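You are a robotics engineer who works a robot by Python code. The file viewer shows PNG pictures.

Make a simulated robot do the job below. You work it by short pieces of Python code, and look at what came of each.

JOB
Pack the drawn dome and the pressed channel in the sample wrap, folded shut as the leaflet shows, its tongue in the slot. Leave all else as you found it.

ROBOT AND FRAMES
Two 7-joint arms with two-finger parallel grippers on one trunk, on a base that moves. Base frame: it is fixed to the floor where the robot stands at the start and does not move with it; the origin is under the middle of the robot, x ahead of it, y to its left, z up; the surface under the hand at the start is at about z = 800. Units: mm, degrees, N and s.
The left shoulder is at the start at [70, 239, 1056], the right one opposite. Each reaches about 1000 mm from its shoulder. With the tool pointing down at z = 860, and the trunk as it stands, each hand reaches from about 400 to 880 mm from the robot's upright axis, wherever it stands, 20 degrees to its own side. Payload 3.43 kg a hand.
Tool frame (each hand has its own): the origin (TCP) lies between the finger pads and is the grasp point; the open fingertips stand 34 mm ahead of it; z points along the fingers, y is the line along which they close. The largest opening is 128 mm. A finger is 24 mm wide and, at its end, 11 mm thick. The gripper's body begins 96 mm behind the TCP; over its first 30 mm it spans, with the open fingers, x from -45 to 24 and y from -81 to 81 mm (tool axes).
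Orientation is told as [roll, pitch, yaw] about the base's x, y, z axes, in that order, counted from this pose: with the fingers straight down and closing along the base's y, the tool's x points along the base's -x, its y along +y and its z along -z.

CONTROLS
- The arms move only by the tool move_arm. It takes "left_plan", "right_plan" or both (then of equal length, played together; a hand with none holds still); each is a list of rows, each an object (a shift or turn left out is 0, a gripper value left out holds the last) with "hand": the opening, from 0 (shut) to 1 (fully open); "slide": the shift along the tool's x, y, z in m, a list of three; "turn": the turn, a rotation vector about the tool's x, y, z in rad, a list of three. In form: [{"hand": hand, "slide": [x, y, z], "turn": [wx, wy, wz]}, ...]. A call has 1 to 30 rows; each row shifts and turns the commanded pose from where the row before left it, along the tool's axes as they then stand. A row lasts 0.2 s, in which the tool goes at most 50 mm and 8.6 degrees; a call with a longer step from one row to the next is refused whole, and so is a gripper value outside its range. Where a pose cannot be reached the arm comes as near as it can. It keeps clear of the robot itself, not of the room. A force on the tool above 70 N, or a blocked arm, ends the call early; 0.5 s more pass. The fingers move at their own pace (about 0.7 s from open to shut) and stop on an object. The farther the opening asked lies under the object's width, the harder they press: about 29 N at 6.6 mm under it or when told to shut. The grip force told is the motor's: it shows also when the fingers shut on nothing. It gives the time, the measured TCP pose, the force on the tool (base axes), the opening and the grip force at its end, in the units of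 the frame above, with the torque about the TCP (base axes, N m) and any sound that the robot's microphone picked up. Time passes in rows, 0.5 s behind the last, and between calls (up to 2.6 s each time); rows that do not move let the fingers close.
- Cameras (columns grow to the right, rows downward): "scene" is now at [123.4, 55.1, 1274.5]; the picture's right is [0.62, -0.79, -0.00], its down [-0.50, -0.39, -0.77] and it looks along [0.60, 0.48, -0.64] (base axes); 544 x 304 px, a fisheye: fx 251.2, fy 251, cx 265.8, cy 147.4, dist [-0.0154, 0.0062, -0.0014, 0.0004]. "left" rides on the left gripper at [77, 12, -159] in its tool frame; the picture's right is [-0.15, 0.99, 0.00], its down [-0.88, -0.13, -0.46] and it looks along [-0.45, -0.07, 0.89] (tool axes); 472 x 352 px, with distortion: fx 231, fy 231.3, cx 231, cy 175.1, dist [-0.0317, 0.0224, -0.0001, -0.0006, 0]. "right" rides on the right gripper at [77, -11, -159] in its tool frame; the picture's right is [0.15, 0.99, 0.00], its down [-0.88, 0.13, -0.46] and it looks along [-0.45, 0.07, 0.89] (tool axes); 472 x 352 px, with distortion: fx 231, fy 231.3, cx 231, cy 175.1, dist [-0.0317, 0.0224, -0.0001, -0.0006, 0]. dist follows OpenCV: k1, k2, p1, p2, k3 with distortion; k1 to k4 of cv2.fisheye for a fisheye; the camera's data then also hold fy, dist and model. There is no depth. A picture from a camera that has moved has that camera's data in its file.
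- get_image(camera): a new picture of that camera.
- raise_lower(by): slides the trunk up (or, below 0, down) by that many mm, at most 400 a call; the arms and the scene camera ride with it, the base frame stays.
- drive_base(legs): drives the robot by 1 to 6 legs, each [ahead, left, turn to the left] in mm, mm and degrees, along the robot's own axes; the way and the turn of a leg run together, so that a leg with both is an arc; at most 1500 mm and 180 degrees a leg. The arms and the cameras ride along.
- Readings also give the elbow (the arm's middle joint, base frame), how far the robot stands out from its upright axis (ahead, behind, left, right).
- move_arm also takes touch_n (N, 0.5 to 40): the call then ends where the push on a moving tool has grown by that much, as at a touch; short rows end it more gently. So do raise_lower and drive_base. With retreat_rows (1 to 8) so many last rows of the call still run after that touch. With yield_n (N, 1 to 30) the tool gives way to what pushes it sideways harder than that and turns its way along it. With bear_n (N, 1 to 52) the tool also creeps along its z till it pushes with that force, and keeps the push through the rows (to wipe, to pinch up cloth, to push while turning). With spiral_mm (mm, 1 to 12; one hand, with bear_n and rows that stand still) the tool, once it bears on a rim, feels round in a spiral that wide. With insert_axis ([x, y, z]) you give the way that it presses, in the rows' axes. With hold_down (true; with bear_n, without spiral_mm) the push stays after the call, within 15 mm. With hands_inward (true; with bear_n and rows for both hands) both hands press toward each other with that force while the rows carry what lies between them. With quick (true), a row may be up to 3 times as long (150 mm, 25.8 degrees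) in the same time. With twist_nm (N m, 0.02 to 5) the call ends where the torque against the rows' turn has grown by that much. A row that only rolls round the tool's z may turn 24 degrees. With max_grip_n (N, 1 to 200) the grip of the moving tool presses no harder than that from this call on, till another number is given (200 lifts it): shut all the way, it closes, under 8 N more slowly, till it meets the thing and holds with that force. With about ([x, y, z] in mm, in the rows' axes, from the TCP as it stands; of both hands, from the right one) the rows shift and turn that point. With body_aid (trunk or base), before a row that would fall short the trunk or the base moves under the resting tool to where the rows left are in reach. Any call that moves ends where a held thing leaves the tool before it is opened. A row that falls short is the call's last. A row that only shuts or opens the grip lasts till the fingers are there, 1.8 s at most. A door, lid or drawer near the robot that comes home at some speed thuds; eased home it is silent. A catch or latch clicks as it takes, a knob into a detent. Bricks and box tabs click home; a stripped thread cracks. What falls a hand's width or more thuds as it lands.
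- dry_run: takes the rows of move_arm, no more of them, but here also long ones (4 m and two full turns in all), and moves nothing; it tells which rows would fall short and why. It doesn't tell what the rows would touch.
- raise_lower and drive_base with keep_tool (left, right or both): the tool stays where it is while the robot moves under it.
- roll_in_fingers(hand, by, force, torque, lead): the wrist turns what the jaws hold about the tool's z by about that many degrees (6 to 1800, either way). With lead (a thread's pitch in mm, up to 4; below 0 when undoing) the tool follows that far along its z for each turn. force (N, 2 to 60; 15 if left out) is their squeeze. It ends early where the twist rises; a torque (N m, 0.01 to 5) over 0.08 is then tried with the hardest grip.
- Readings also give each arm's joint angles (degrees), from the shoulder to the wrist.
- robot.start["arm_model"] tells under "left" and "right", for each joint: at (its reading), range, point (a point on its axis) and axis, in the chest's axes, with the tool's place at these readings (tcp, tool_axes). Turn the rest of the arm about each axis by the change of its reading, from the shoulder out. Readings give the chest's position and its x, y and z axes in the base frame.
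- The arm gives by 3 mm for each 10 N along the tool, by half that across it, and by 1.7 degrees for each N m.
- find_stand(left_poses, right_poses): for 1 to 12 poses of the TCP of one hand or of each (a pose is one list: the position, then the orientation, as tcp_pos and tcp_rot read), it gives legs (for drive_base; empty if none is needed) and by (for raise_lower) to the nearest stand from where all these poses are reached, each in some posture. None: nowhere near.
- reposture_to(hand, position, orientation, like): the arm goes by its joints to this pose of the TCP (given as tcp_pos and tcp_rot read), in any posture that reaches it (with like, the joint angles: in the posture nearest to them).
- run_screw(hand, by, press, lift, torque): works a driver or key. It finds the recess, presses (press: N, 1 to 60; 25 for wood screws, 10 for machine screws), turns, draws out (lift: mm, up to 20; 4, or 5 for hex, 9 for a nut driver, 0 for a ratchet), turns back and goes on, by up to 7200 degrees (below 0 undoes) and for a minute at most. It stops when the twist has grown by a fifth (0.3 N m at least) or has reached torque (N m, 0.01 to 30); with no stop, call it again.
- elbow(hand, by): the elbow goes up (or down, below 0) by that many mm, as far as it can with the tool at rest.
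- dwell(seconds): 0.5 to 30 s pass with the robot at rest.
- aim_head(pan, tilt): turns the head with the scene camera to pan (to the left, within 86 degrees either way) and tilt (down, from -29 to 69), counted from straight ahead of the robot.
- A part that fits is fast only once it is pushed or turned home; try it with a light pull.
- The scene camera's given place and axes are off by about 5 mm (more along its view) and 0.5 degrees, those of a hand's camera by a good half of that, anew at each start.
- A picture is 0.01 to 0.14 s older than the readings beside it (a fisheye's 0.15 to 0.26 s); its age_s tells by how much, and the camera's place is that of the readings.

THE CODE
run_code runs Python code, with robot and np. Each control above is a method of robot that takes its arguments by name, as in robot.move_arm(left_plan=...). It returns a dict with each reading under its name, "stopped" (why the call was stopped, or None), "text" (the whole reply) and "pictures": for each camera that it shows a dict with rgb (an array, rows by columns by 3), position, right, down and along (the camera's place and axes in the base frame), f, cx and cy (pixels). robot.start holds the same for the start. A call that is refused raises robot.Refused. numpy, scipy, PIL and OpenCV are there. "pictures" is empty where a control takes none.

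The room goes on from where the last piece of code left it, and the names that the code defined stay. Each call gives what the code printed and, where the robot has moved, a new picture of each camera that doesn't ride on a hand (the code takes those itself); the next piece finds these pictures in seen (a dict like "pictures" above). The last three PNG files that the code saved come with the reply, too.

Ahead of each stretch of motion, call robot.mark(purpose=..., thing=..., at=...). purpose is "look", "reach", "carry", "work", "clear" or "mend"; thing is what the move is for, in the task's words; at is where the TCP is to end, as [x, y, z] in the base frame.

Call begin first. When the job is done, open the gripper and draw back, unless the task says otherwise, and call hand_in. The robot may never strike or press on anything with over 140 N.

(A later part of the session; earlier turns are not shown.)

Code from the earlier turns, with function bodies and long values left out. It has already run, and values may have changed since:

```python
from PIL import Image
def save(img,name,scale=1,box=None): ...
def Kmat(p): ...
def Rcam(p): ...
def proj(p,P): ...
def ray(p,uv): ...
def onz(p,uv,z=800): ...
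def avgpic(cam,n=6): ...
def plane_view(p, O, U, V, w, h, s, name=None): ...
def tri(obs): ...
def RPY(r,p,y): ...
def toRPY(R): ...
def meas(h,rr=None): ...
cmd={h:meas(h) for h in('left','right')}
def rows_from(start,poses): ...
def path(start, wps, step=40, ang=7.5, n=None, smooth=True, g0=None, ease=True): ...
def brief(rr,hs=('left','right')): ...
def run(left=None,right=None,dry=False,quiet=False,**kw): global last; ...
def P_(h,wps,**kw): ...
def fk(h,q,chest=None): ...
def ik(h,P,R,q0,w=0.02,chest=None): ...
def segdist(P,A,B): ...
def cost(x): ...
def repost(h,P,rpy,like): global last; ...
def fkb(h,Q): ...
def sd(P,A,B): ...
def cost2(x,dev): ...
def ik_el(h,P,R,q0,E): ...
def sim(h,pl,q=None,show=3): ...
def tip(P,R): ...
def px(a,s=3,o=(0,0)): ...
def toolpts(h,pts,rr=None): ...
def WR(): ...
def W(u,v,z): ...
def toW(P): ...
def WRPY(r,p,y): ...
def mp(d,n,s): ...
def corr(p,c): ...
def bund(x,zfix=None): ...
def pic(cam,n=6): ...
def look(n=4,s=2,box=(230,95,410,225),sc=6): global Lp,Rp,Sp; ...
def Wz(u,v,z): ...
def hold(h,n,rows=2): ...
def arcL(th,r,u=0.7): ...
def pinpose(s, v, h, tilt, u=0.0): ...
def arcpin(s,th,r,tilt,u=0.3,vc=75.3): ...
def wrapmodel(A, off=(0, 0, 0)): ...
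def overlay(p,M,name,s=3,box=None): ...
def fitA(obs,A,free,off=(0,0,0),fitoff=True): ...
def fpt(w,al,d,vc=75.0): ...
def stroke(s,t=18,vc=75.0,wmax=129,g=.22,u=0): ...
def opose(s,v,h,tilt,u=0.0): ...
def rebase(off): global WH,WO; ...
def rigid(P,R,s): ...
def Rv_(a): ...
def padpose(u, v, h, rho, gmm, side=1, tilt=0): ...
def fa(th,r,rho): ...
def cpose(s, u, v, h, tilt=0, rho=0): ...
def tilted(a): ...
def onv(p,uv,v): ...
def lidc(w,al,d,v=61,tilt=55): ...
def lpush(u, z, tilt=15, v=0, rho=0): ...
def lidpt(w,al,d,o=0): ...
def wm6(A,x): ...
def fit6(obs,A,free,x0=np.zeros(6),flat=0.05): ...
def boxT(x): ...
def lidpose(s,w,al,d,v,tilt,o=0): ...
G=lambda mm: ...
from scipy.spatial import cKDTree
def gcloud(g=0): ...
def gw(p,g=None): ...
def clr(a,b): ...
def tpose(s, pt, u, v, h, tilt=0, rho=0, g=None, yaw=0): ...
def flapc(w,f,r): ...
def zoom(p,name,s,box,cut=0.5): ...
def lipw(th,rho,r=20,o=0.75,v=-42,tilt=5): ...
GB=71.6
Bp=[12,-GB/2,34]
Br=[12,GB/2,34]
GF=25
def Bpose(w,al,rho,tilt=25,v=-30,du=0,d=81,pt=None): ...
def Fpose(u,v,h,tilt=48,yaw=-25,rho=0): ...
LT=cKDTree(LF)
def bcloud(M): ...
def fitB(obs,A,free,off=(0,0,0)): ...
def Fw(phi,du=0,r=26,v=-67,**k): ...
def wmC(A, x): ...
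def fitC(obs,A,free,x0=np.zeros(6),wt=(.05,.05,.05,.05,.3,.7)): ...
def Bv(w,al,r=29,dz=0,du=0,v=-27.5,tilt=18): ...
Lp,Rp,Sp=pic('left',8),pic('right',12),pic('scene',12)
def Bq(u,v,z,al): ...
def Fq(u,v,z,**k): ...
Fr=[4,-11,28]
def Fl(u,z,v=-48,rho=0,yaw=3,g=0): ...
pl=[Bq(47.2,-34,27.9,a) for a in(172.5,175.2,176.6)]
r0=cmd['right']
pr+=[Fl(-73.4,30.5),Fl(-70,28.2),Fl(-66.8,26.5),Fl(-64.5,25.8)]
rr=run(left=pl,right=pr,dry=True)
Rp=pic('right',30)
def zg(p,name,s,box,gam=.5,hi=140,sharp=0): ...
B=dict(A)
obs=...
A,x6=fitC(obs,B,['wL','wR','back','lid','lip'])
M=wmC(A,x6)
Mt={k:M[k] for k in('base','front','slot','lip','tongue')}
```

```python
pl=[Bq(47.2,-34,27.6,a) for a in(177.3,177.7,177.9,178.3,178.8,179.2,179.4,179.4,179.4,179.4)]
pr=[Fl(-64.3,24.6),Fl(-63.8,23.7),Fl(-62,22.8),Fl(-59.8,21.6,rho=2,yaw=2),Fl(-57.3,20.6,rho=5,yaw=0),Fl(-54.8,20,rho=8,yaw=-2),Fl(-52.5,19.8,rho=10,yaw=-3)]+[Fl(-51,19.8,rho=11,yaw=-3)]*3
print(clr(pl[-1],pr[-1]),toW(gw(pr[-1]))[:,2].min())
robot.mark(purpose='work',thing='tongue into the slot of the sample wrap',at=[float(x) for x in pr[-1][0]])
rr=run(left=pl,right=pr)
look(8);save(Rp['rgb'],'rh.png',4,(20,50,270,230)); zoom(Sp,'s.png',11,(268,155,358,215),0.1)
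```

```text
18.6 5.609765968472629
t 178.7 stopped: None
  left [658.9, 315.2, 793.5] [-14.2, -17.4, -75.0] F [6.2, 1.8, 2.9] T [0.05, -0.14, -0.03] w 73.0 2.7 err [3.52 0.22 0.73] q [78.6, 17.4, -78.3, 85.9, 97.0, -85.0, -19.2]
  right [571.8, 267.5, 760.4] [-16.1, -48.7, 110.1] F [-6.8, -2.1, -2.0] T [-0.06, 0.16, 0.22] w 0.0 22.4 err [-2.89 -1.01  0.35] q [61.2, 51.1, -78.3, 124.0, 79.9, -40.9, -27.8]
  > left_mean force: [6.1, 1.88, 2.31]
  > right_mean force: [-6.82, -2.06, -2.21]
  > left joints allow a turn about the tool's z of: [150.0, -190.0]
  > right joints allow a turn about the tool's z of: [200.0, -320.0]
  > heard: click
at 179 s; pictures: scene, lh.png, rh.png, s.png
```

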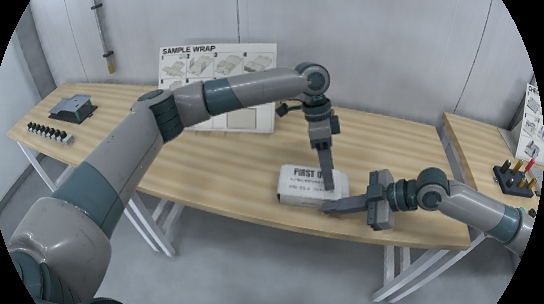

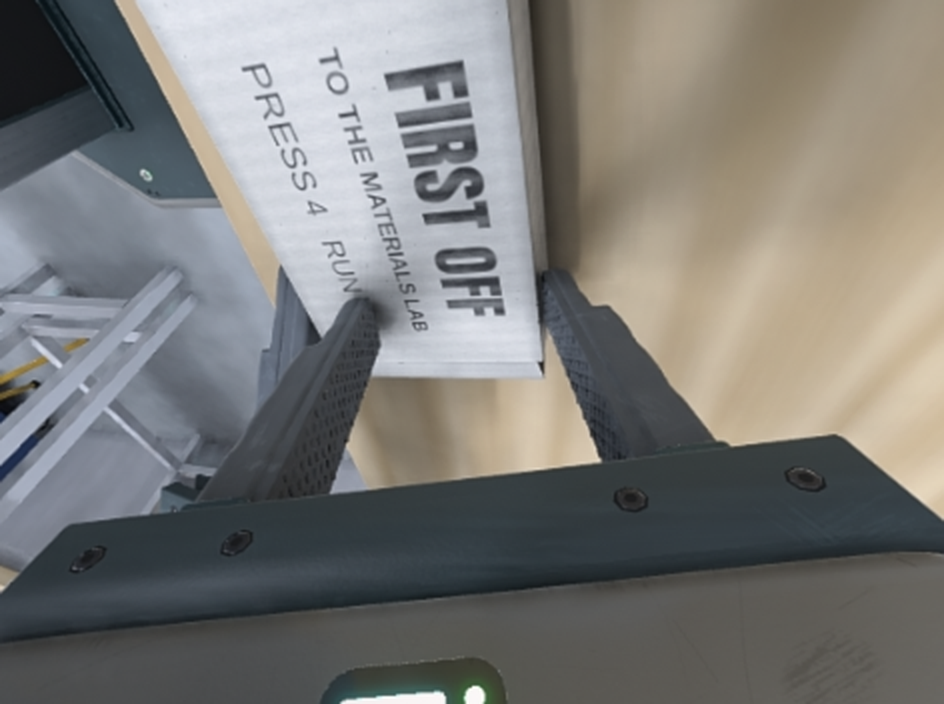

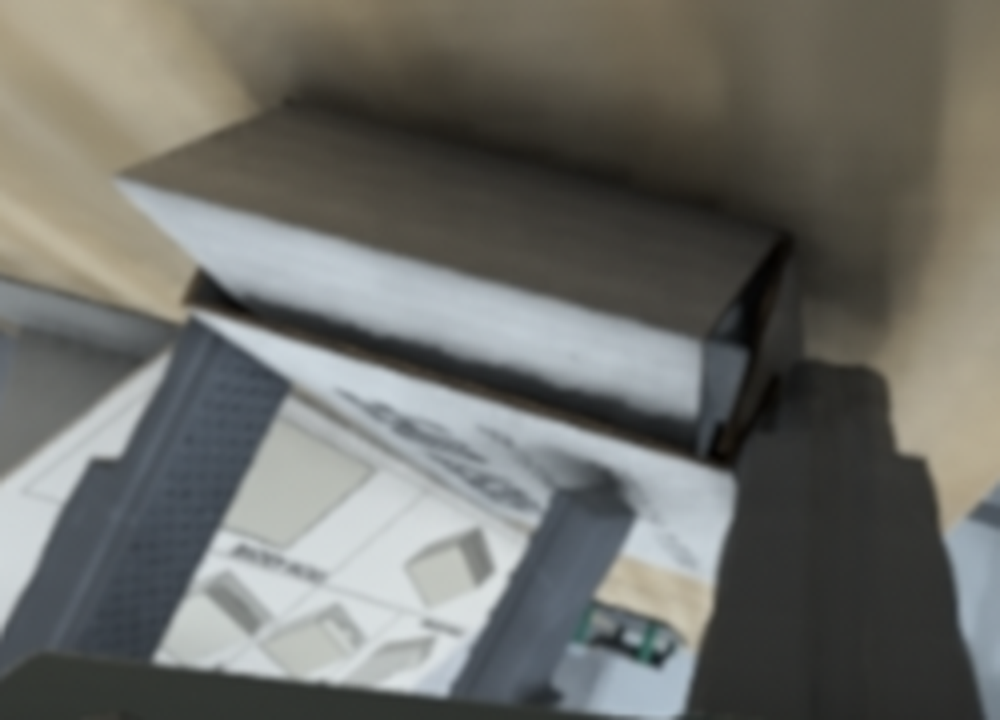

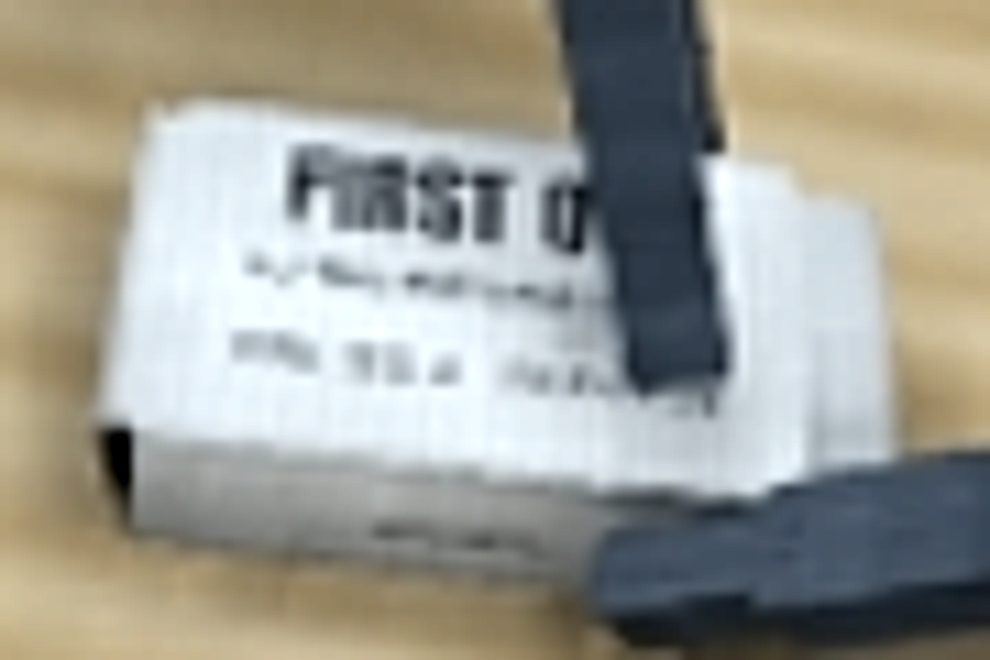

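```python
ic=[-12,0,34]
def Rs(v,z,u=0,tilt=50,g=40,yaw=2.5): return tpose(-1,ic,u,v,z+1.47,tilt,0,g,yaw)
p0=[Fl(-57,20,rho=11,yaw=-3),Fl(-68,23,-55,rho=9,yaw=-2)]
pr=p0+path(p0[-1],[Rs(-100,33,-84,g=4),Rs(-126,31,-55,g=15),Rs(-124,28,-5,g=36),Rs(-112,26,1)],n=7,g0=0)
A.update(back=90,lid=90,lip=90,front=90,wR=53,fR=120,wL=80,fL=98);BT=cKDTree(bcloud(wmC(A,[-2,-2.5,2.5,0,0,0])))
print([round(BT.query(gw(p))[0].min()) for p in pr],[clr(cmd['left']+(G(GB),),p) for p in pr])
pl=[Bq(48.5,-34,27.6,179.4),Bq(49.5,-34,27.6,179.4)]
robot.mark(purpose='reach',thing='right side wall of the sample wrap',at=[float(x) for x in pr[-1][0]])
rr=run(left=pl,right=pr,dry=True)
if 'every row is in reach' in rr['text'] and min(BT.query(gw(p))[0].min() for p in pr[2:])>6:
    rr=run(left=pl,right=pr)
    look(8); zoom(Sp,'s.png',11,(268,155,358,215),0.1)
```

```text
[2, 12, 14, 16, 12, 14, 21, 20, 13] [24.6, 35.1, 39.6, 47.7, 57.4, 64.9, 69.9, 68.2, 56.8]
every row is in reach
t 181.0 stopped: None
  left [657.5, 314.6, 793.8] [-14.8, -17.4, -74.9] F [0.4, 0.8, 1.8] T [0.01, 0.1, -0.02] w 72.2 0.6 err [-0.14 -0.79  1.03] q [78.5, 17.2, -78.3, 85.4, 97.4, -85.2, -19.5]
  right [656.2, 203.6, 761.2] [0.1, -50.0, 102.9] F [-0.5, -0.4, 1.1] T [-0.04, -0.02, 0.04] w 39.9 0.0 err [-0.97  0.96  0.87] q [64.5, 50.9, -74.6, 100.8, 114.8, -56.5, -59.7]
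  > left joints allow a turn about the tool's z of: [150.0, -190.0]
  > right joints allow a turn about the tool's z of: [260.0, -110.0]
at 181 s; pictures: scene, lh.png, rh.png, s.png
```

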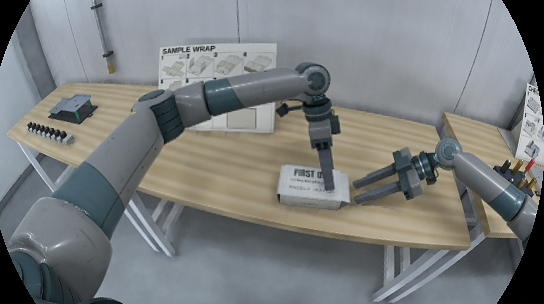

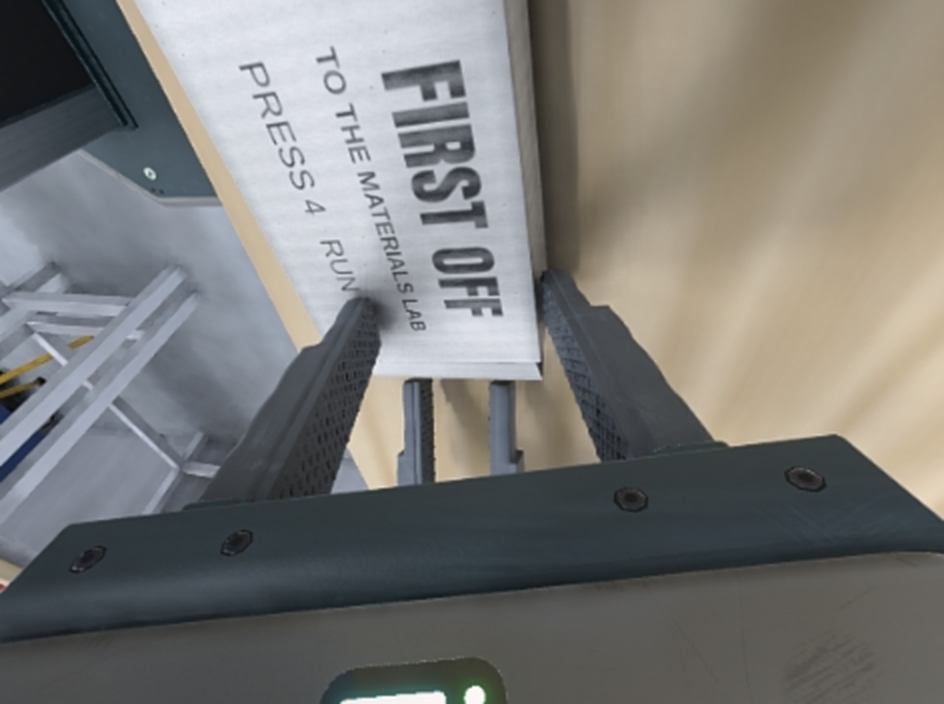

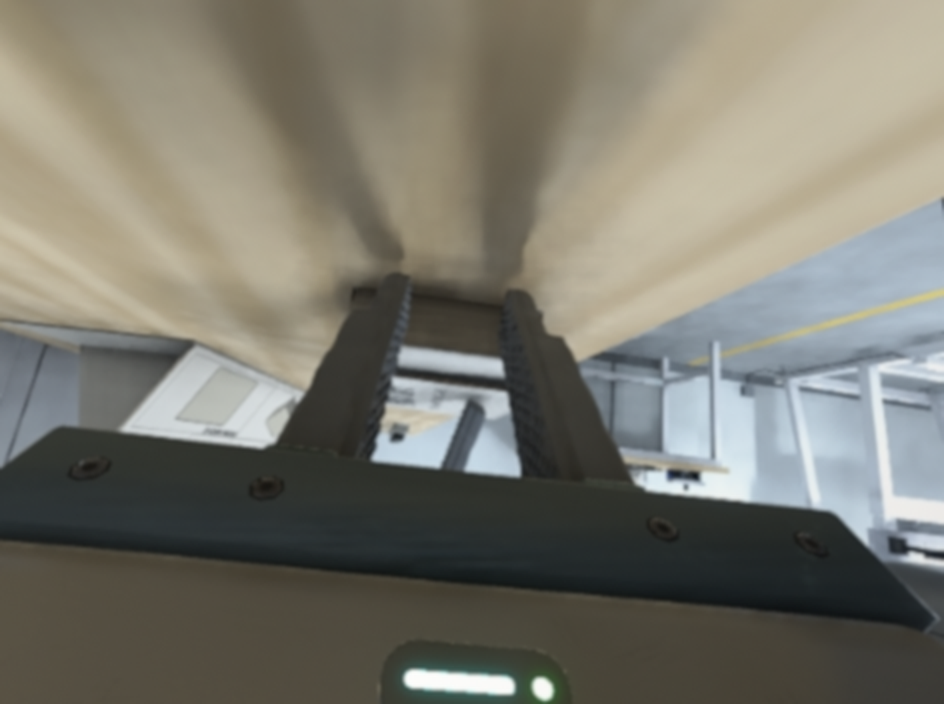

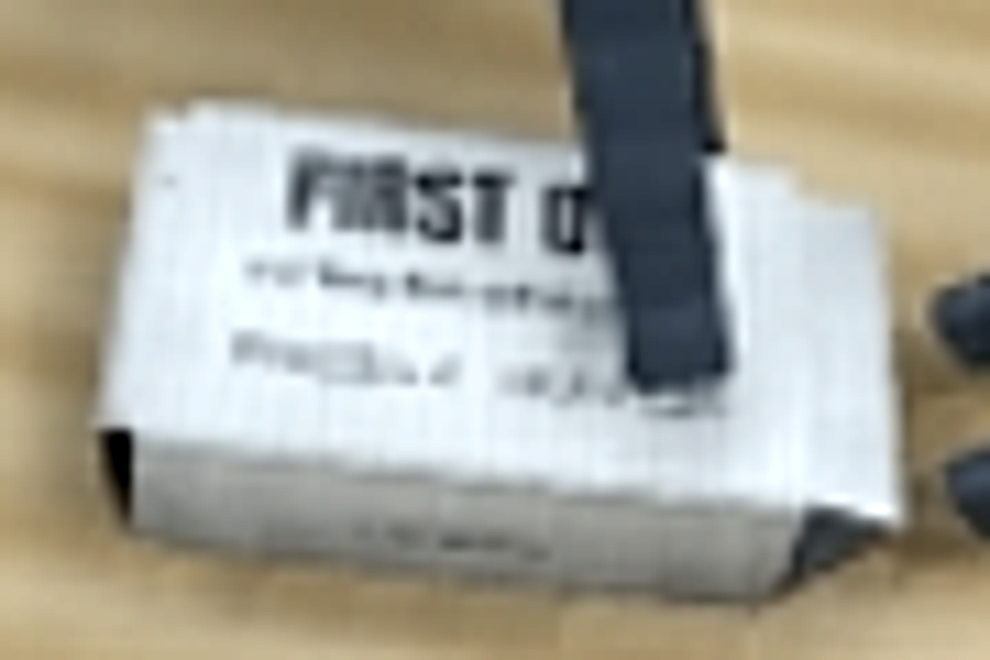

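```python
obs=[(Sp,11,(268,155),[('back',2,188,100),('back',3,790,165),('lid',2,133,432),('lid',3,808,508),('base',3,133,530),('base',0,765,600),('fL',0,97,428),('fL',1,148,115),('fR',1,875,208),('fR',0,905,528)]),
 (Lp,2,(0,0),[('back',3,540,361),('fR',1,542,380)]),(Rp,2,(0,0),[('base',1,352,288)])]
A,x6=fitC(obs,A,['wL','wR','back','lid'],wt=(.05,.05,.05,1,1,1))
c=toW(wmC(A,x6)['base'].mean(0)); print(c)
rebase([c[0]+.65,c[1],x6[2]])
cmd['left']=meas('left');cmd['right']=meas('right')
def Ls(v,z,u=0,tilt=3,g=50,rho=0): return tpose(1,ic,u,v,z+1.47,tilt,rho,g)
P,R=cmd['left']; p0=[(P+WR()@[3,0,7],R,G(GB))]
pl=p0+path(p0[-1],[Ls(-40,74,16,16,68,-10),Ls(70,76,4,6,54,-1),Ls(104,62,0,4),Ls(102,30)],n=9,g0=G(GB))+[Ls(94,25)]
BT=cKDTree(bcloud(wrapmodel(A)))
print([round(BT.query(gw(p))[0].min()) for p in pl],[round(LT.query(gw(p))[0].min()) for p in pl])
print(toW(toolpts('right',[ic])))
rr=run(left=pl,dry=True)
```

```text
fit {'wL': 77.0, 'fL': 98, 'wR': 53.9, 'fR': 120, 'front': 90, 'back': 90.4, 'lid': 89.3, 'lip': 90, 'tongue': 82.5} [-3.38 -2.43  2.88  0.15 -0.25 -0.05 -0.4   0.47] rms 0.34
[-4.09  0.16  0.08]
WO [625.06 345.08 721.67] WH 13.261629647490974
[3, 2, 13, 19, 22, 25, 25, 20, 17, 17, 10] [197, 202, 205, 207, 207, 202, 199, 197, 194, 192, 192]
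[[  -1.99 -111.09   26.87]]
every row is in reach
at 181 s; pictures: scene
```

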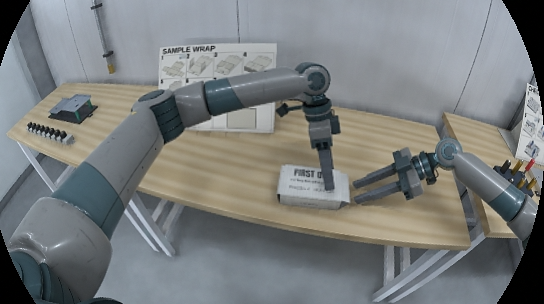

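```python
p0=[(P+WR()@[4,0,7],R,G(GB)),(P+WR()@[9,0,27],R,G(GB))]
pl=p0+path(p0[-1],[Ls(-20,78,18,14,GB,-9),Ls(70,76,4,6,56,-1),Ls(104,62,0,4),Ls(100,30)],n=8,g0=G(GB),ease=False)+[Ls(92,25)]
d=[round(BT.query(gw(p))[0].min()) for p in pl];print(d)
assert min(d[1:])>=6
robot.mark(purpose='reach',thing='left side wall of the sample wrap',at=[float(x) for x in pl[-1][0]])
rr=run(left=pl)
e=toW(meas('left')[0])-toW(cmd['left'][0]);print(e)
cmd['left']=meas('left')
pl=[Ls(v,25) for v in(88,84,80.5,78,76.5,76,76,76,76,76,76)]
pr=[Rs(v,z,0,yaw=0) for v,z in((-103,25.5),(-93,25.5),(-87,28),(-80.5,30.3),(-74,31),(-69,30.6),(-65.5,29.8),(-64,29.4),(-64,29.4),(-64,29.4),(-64,29.4))]
robot.mark(purpose='work',thing='side walls of the sample wrap',at=[float(x) for x in pr[-1][0]])
rr=run(left=pl,right=pr,touch_n=12)
look(8); zoom(Sp,'s.png',11,(268,155,358,215),0.1)
```

```text
[4, 14, 18, 21, 24, 25, 26, 23, 17, 15, 8]
t 183.9 stopped: None
  left [601.6, 449.9, 776.9] [0.3, -3.1, -76.8] F [0.6, 0.4, -0.1] T [-0.03, 0.0, 0.01] w 49.9 0.1 err [ 0.8   1.88 -3.1 ] q [81.7, 32.3, -84.7, 109.2, 83.6, -89.8, -9.4]
  > left joints allow a turn about the tool's z of: [160.0, -180.0]
[ 1.21  1.65 -3.1 ]
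t 187.3 stopped: None
  left [605.2, 431.9, 780.6] [-0.2, -3.3, -76.7] F [0.0, 0.2, -0.4] T [0.04, 0.02, -0.02] w 49.9 0.1 err [ 0.73 -0.54  0.6 ] q [81.9, 30.0, -84.4, 107.9, 84.3, -90.3, -8.4]
  right [649.4, 248.8, 763.4] [0.1, -49.9, 103.0] F [-0.3, -1.1, 0.7] T [0.02, 0.0, -0.01] w 39.9 0.1 err [ 1.91 -1.12 -0.33] q [65.5, 46.5, -75.5, 102.3, 110.4, -54.1, -53.0]
  > left_mean force: [-0.21, 0.77, -0.25]
  > right_mean force: [-0.03, -0.52, 0.27]
  > left joints allow a turn about the tool's z of: [160.0, -180.0]
  > right joints allow a turn about the tool's z of: [260.0, -120.0]
at 187 s; pictures: scene, lh.png, rh.png, s.png
```

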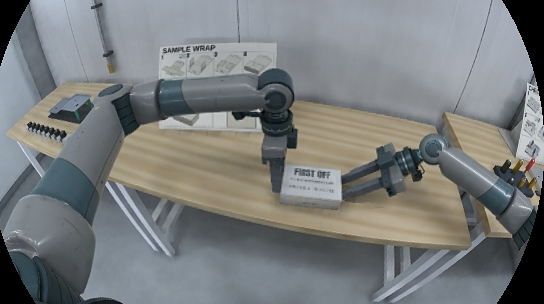

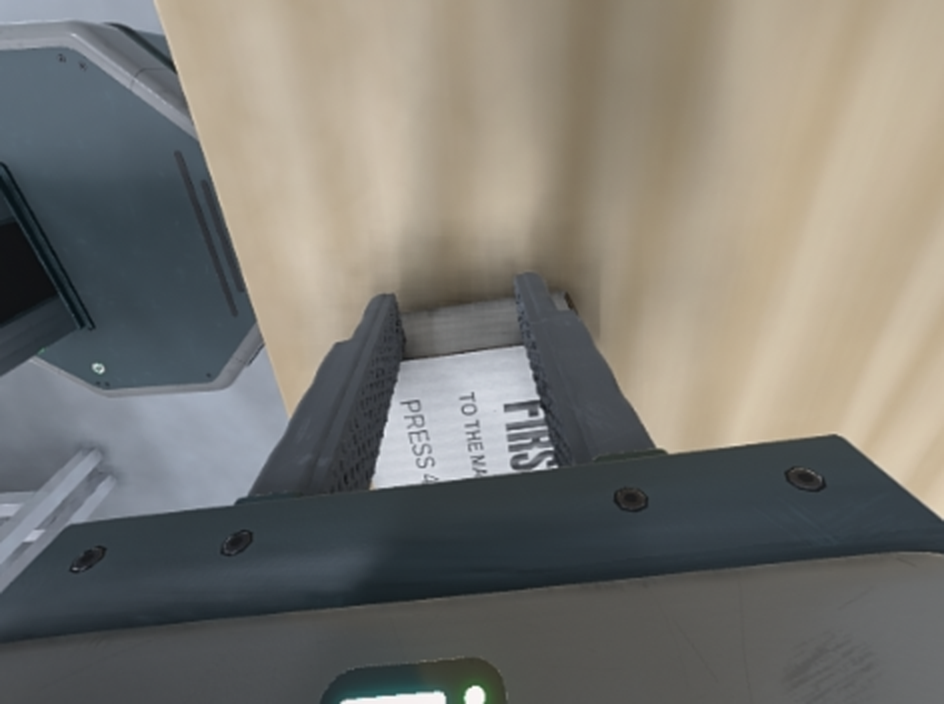

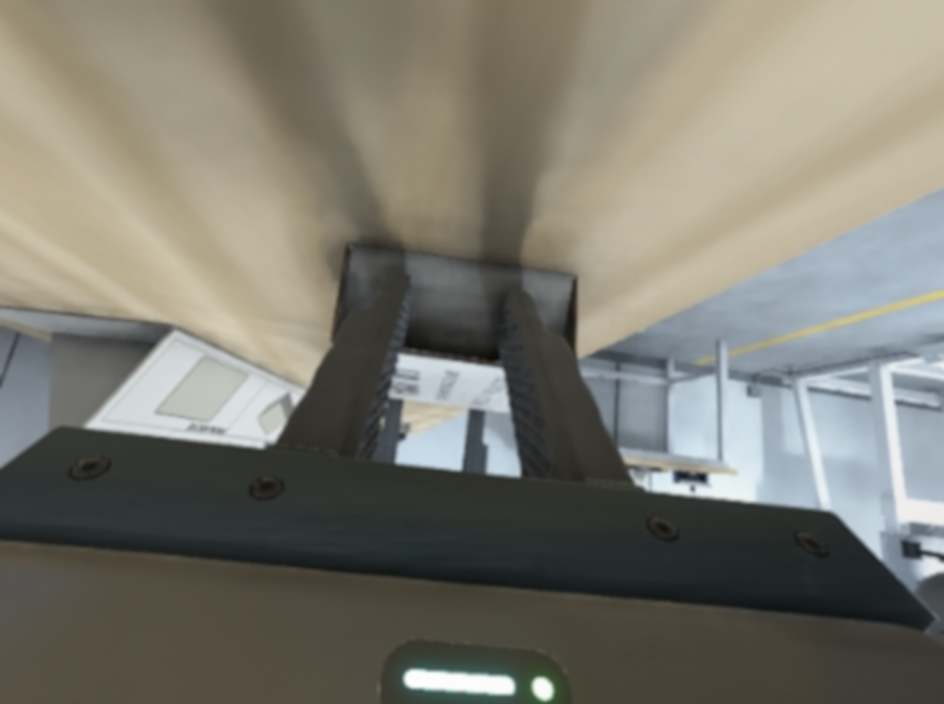

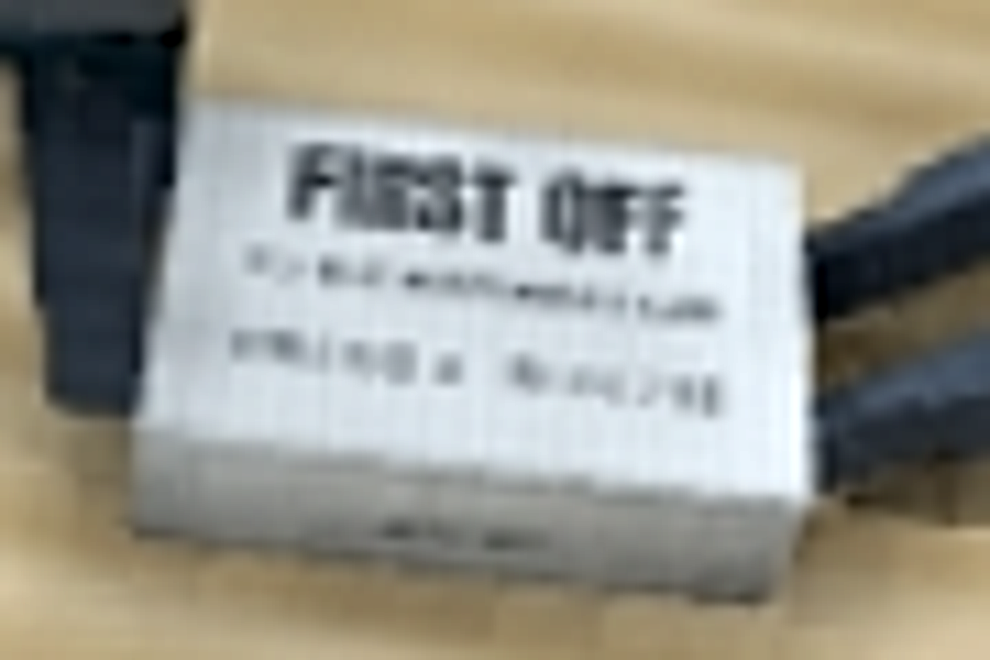

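```python
pl=[Ls(76,25),Ls(76,25),Ls(77,25),Ls(82,26),Ls(92,30,g=56),Ls(104,38,tilt=6,g=80),Ls(112,44,tilt=8,g=110)]
pr=[Rs(v,z,0,yaw=0,g=g) for v,z,g in((-69,30.4,40),(-77,31,40),(-86,31,40),(-97,31,40),(-110,33,56),(-122,38,80),(-128,42,110))]
robot.mark(purpose='clear',thing='sample wrap',at=[float(x) for x in pr[-1][0]])
rr=run(left=pl,right=pr)
look(8); zoom(Sp,'s.png',11,(268,155,358,215),0.1)
```

```text
t 189.3 stopped: None
  left [597.4, 469.5, 799.2] [0.0, -8.1, -76.8] F [0.3, -0.5, 0.7] T [0.0, -0.01, -0.02] w 109.9 0.1 err [ 1.84 -0.76  1.53] q [82.0, 37.5, -82.4, 111.4, 86.5, -86.8, -12.5]
  right [663.9, 187.0, 775.9] [0.0, -50.1, 102.8] F [-0.3, -0.6, 0.7] T [0.0, 0.03, 0.02] w 110.3 0.2 err [ 1.73 -0.63 -0.43] q [64.8, 52.2, -72.9, 100.2, 116.3, -58.8, -60.6]
  > left joints allow a turn about the tool's z of: [150.0, -180.0]
  > right joints allow a turn about the tool's z of: [260.0, -110.0]
at 189 s; pictures: scene, lh.png, rh.png, s.png
```

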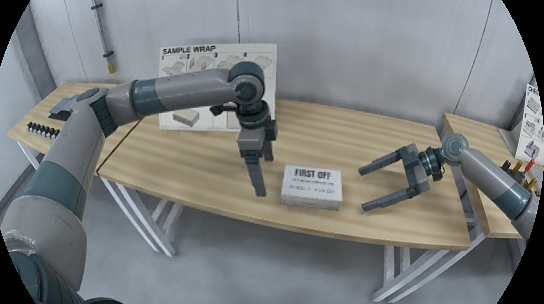

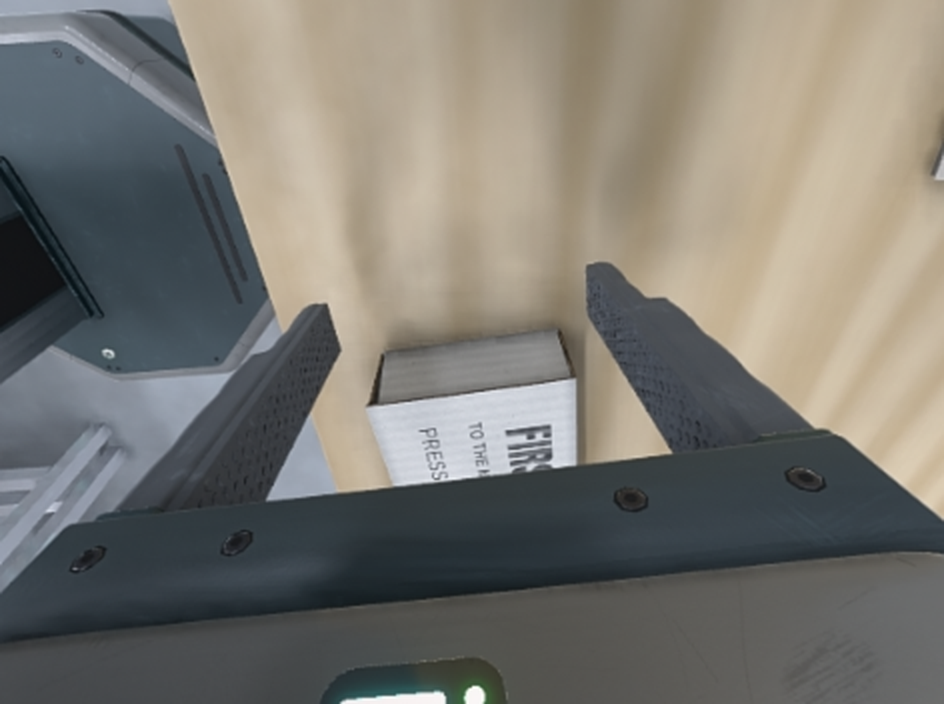

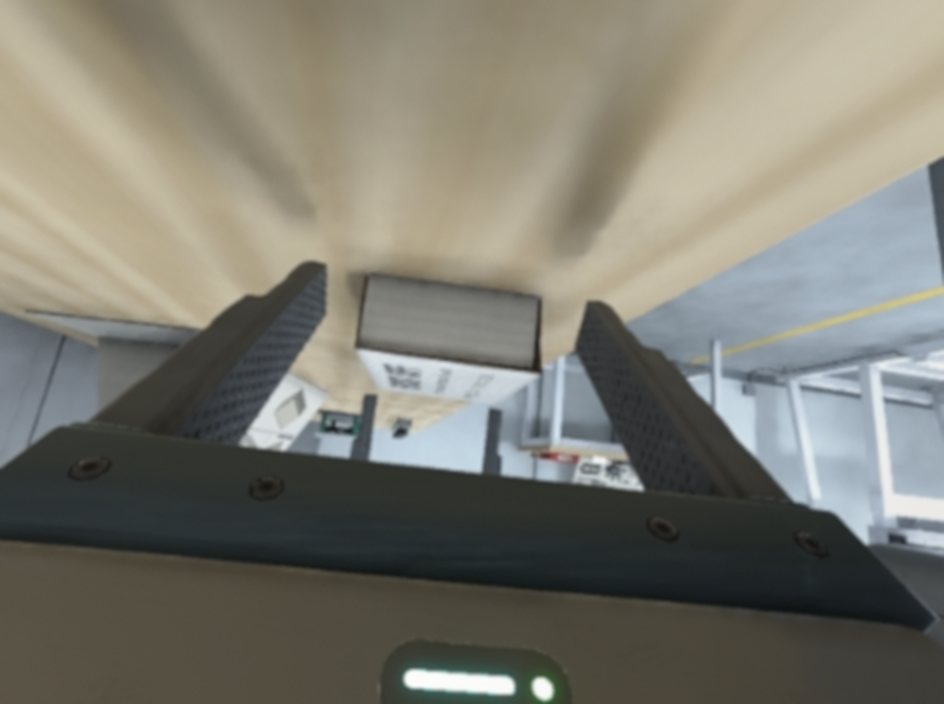

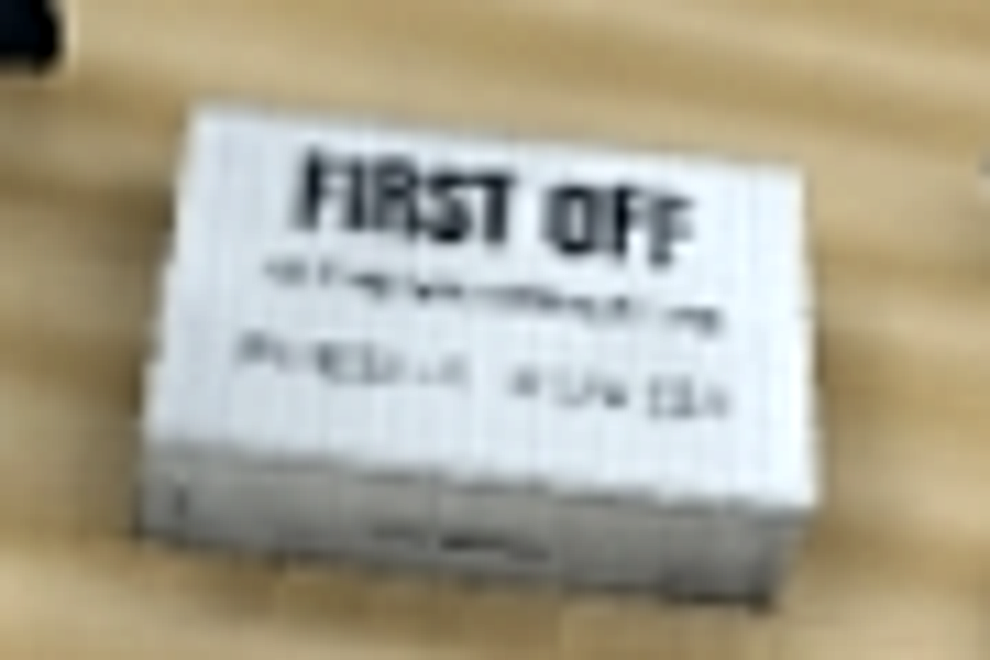

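```python
Rp=pic('right',24);Lp=pic('left',12);Sp=pic('scene',12)
zg(Rp,'rh.png',10,(172,128,280,205),.7,230,1.1); zg(Lp,'lh.png',9,(176,155,296,225),.7,240,0); save(Sp['rgb'],'s.png',2)
```

```text
at 189 s; pictures: rh.png, lh.png, s.png
```

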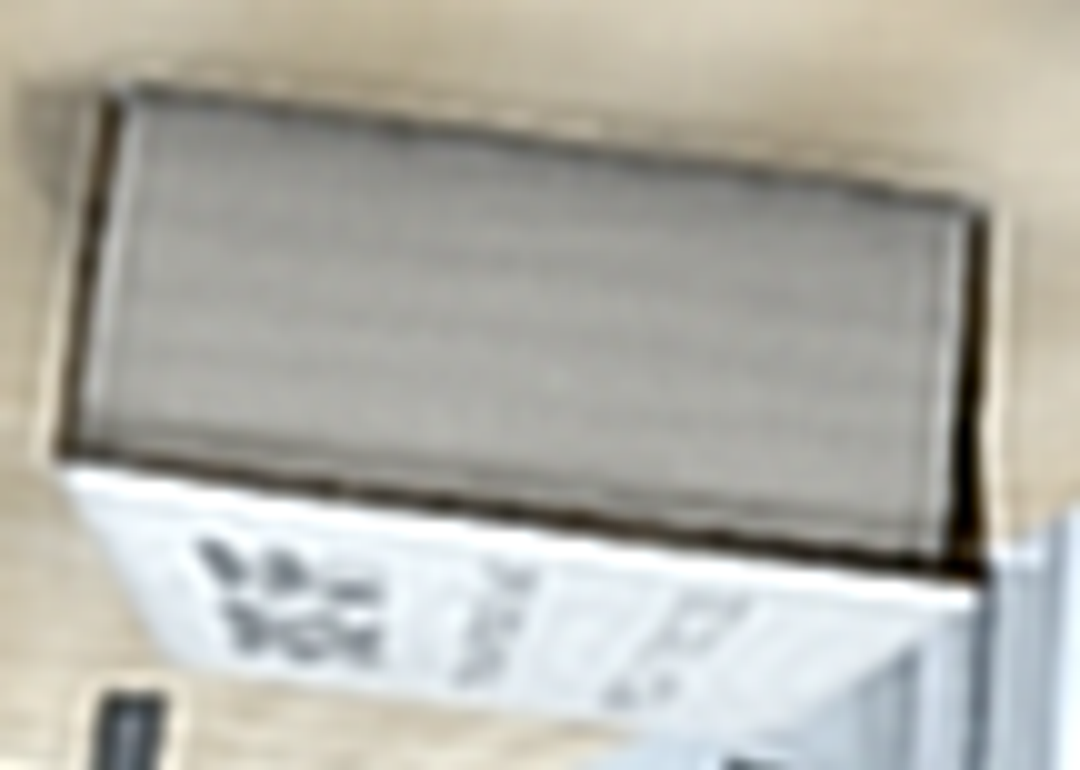

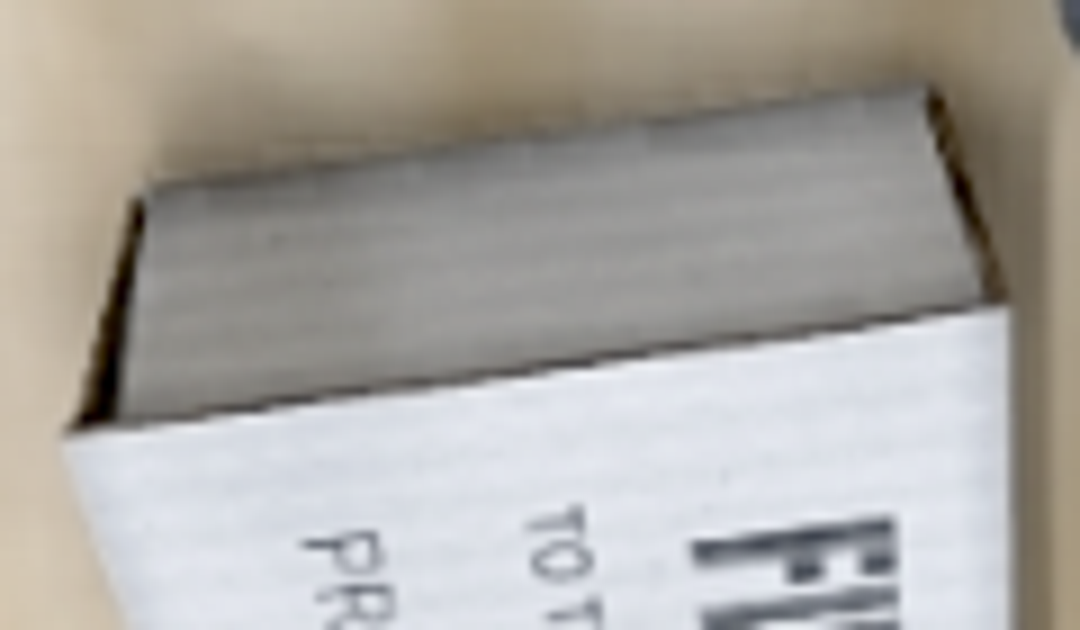

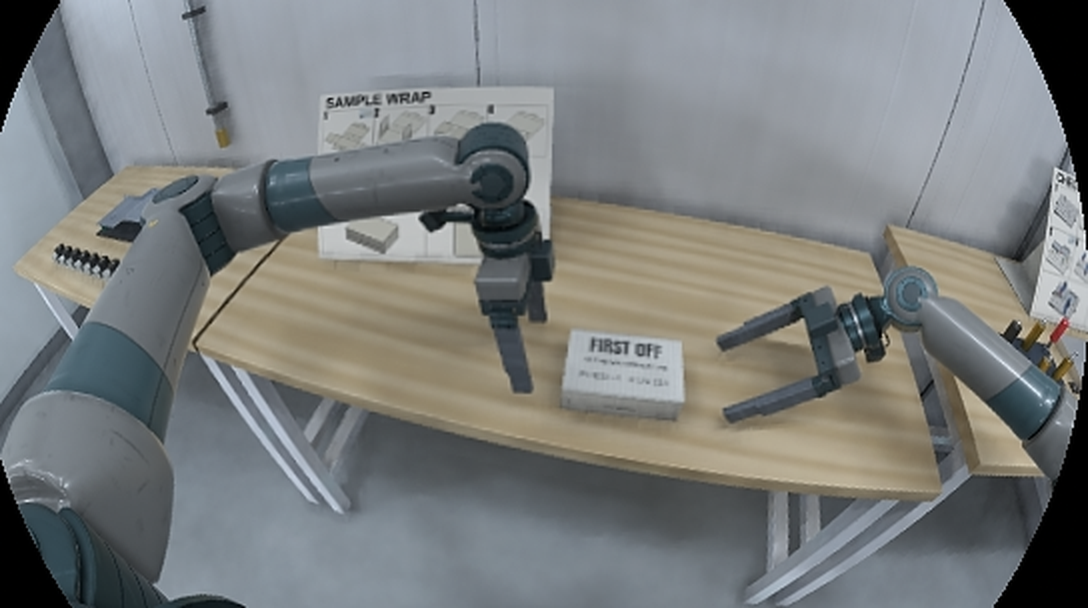

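```python
pl=P_('left',[Ls(165,170,-10,tilt=12,g=128)],n=5)
pr=P_('right',[Rs(-185,165,-10,tilt=35,g=128,yaw=0)],n=5)
print([round(LT.query(gw(p))[0].min()) for p in pl])
rr=run(left=pl,right=pr,dry=True)
if 'every row is in reach' in rr['text']:
    robot.mark(purpose='clear',thing='sample wrap',at=[float(x) for x in pr[-1][0]])
    rr=run(left=pl,right=pr)
    look(8); zoom(Sp,'s.png',5,(155,35,365,220),0.1)
```

```text
[168, 180, 194, 209, 216]
every row is in reach
t 190.8 stopped: None
  left [574.4, 520.7, 923.6] [0.1, -12.2, -76.8] F [0.0, 0.3, 0.6] T [0.03, -0.04, -0.01] w 125.9 0.0 err [ 1.24 -0.99  1.17] q [90.4, 45.7, -73.9, 113.7, 100.2, -93.0, -16.3]
  right [666.0, 134.2, 907.5] [0.1, -35.0, 102.9] F [0.0, -0.1, 0.7] T [0.02, 0.03, 0.01] w 125.3 0.0 err [ 1.5   0.03 -0.14] q [83.4, 55.1, -73.2, 104.4, 113.8, -77.0, -45.7]
  > left joints allow a turn about the tool's z of: [150.0, -190.0]
  > right joints allow a turn about the tool's z of: [250.0, -130.0]
at 191 s; pictures: scene, lh.png, rh.png, s.png
```

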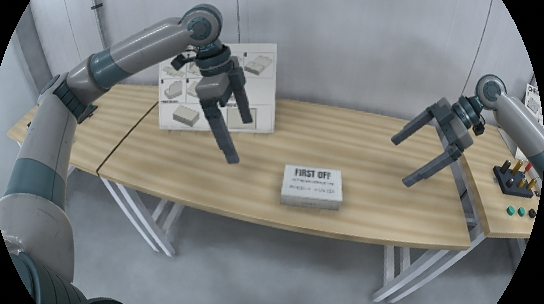

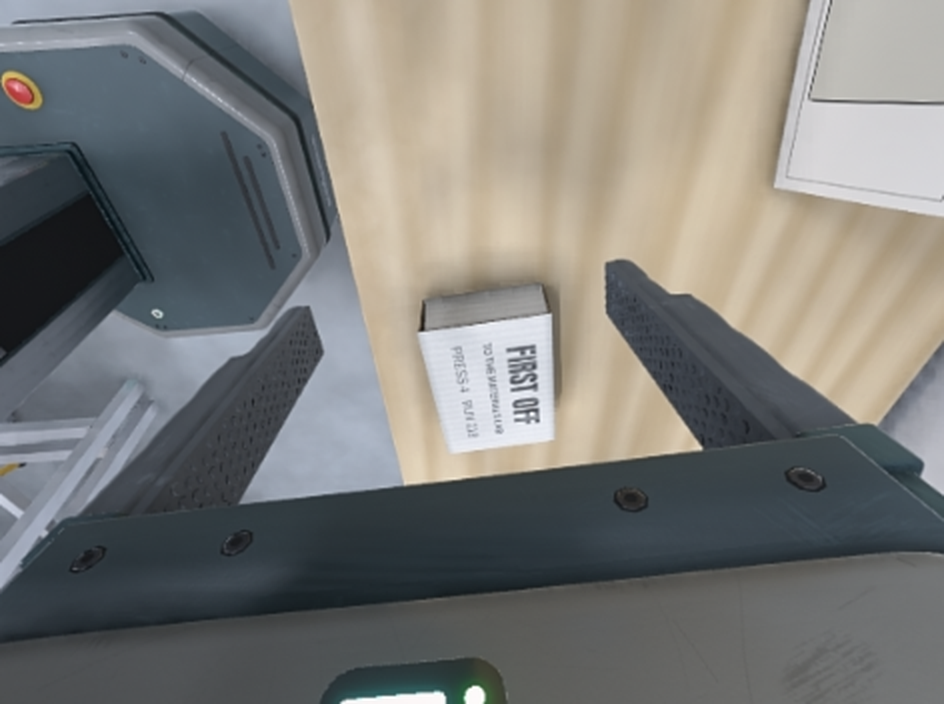

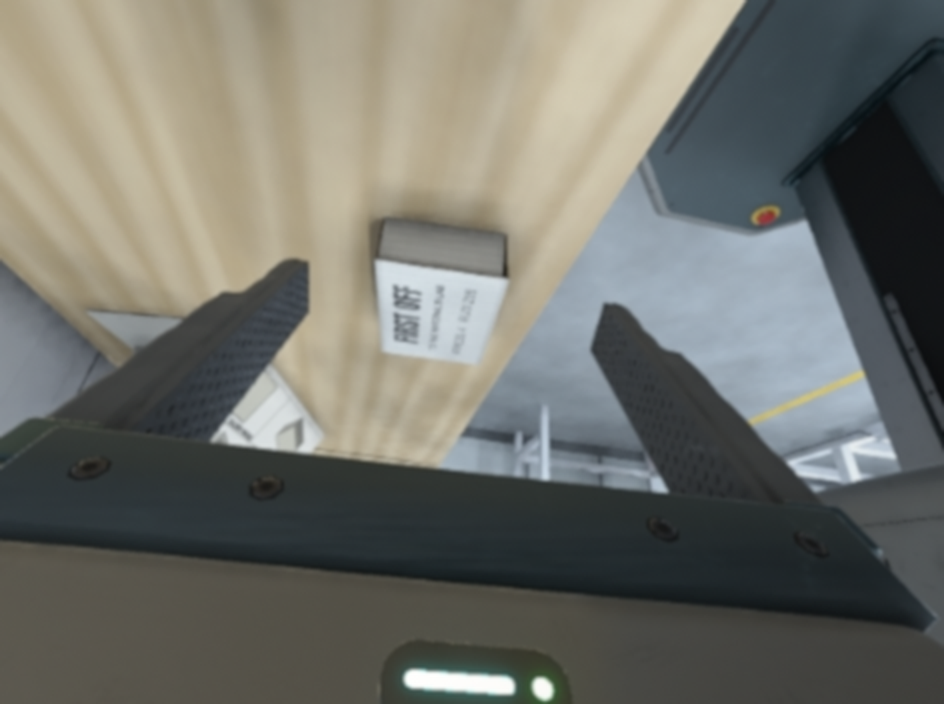

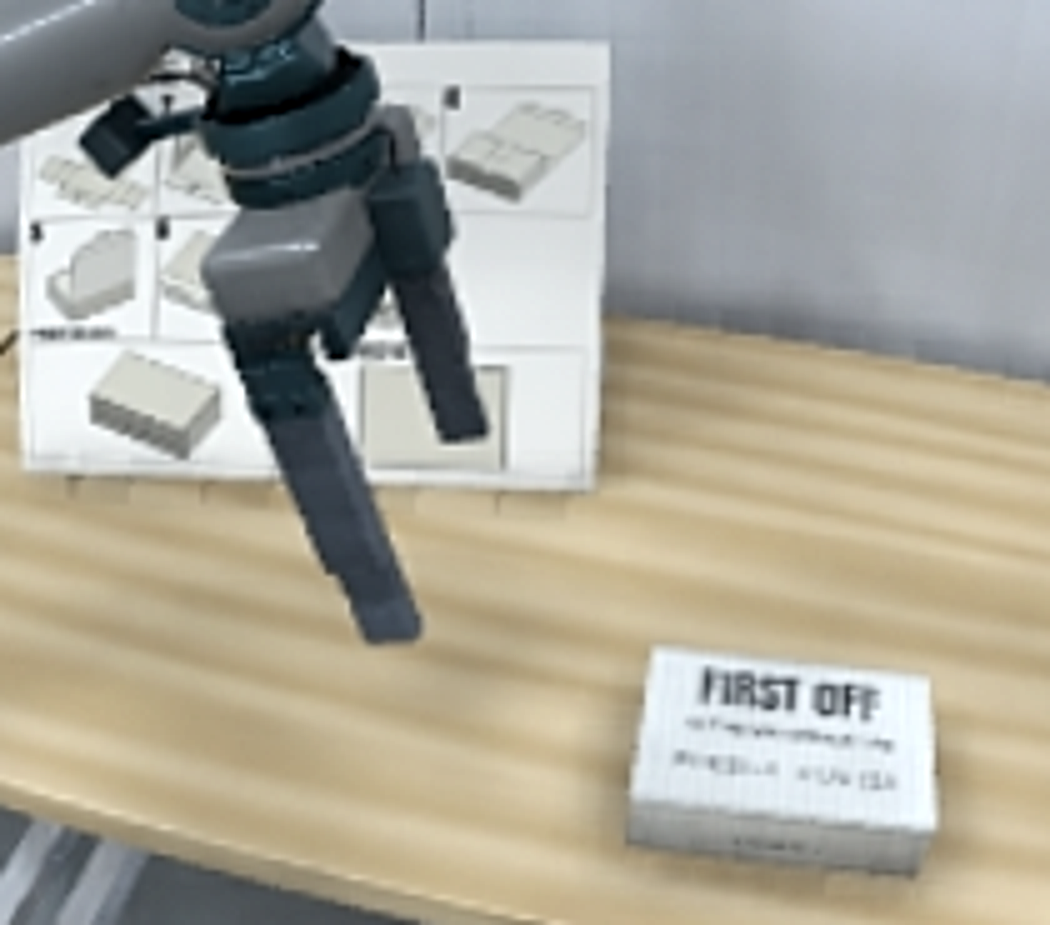

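Request:
hand_in()

```text
Handed in.
```

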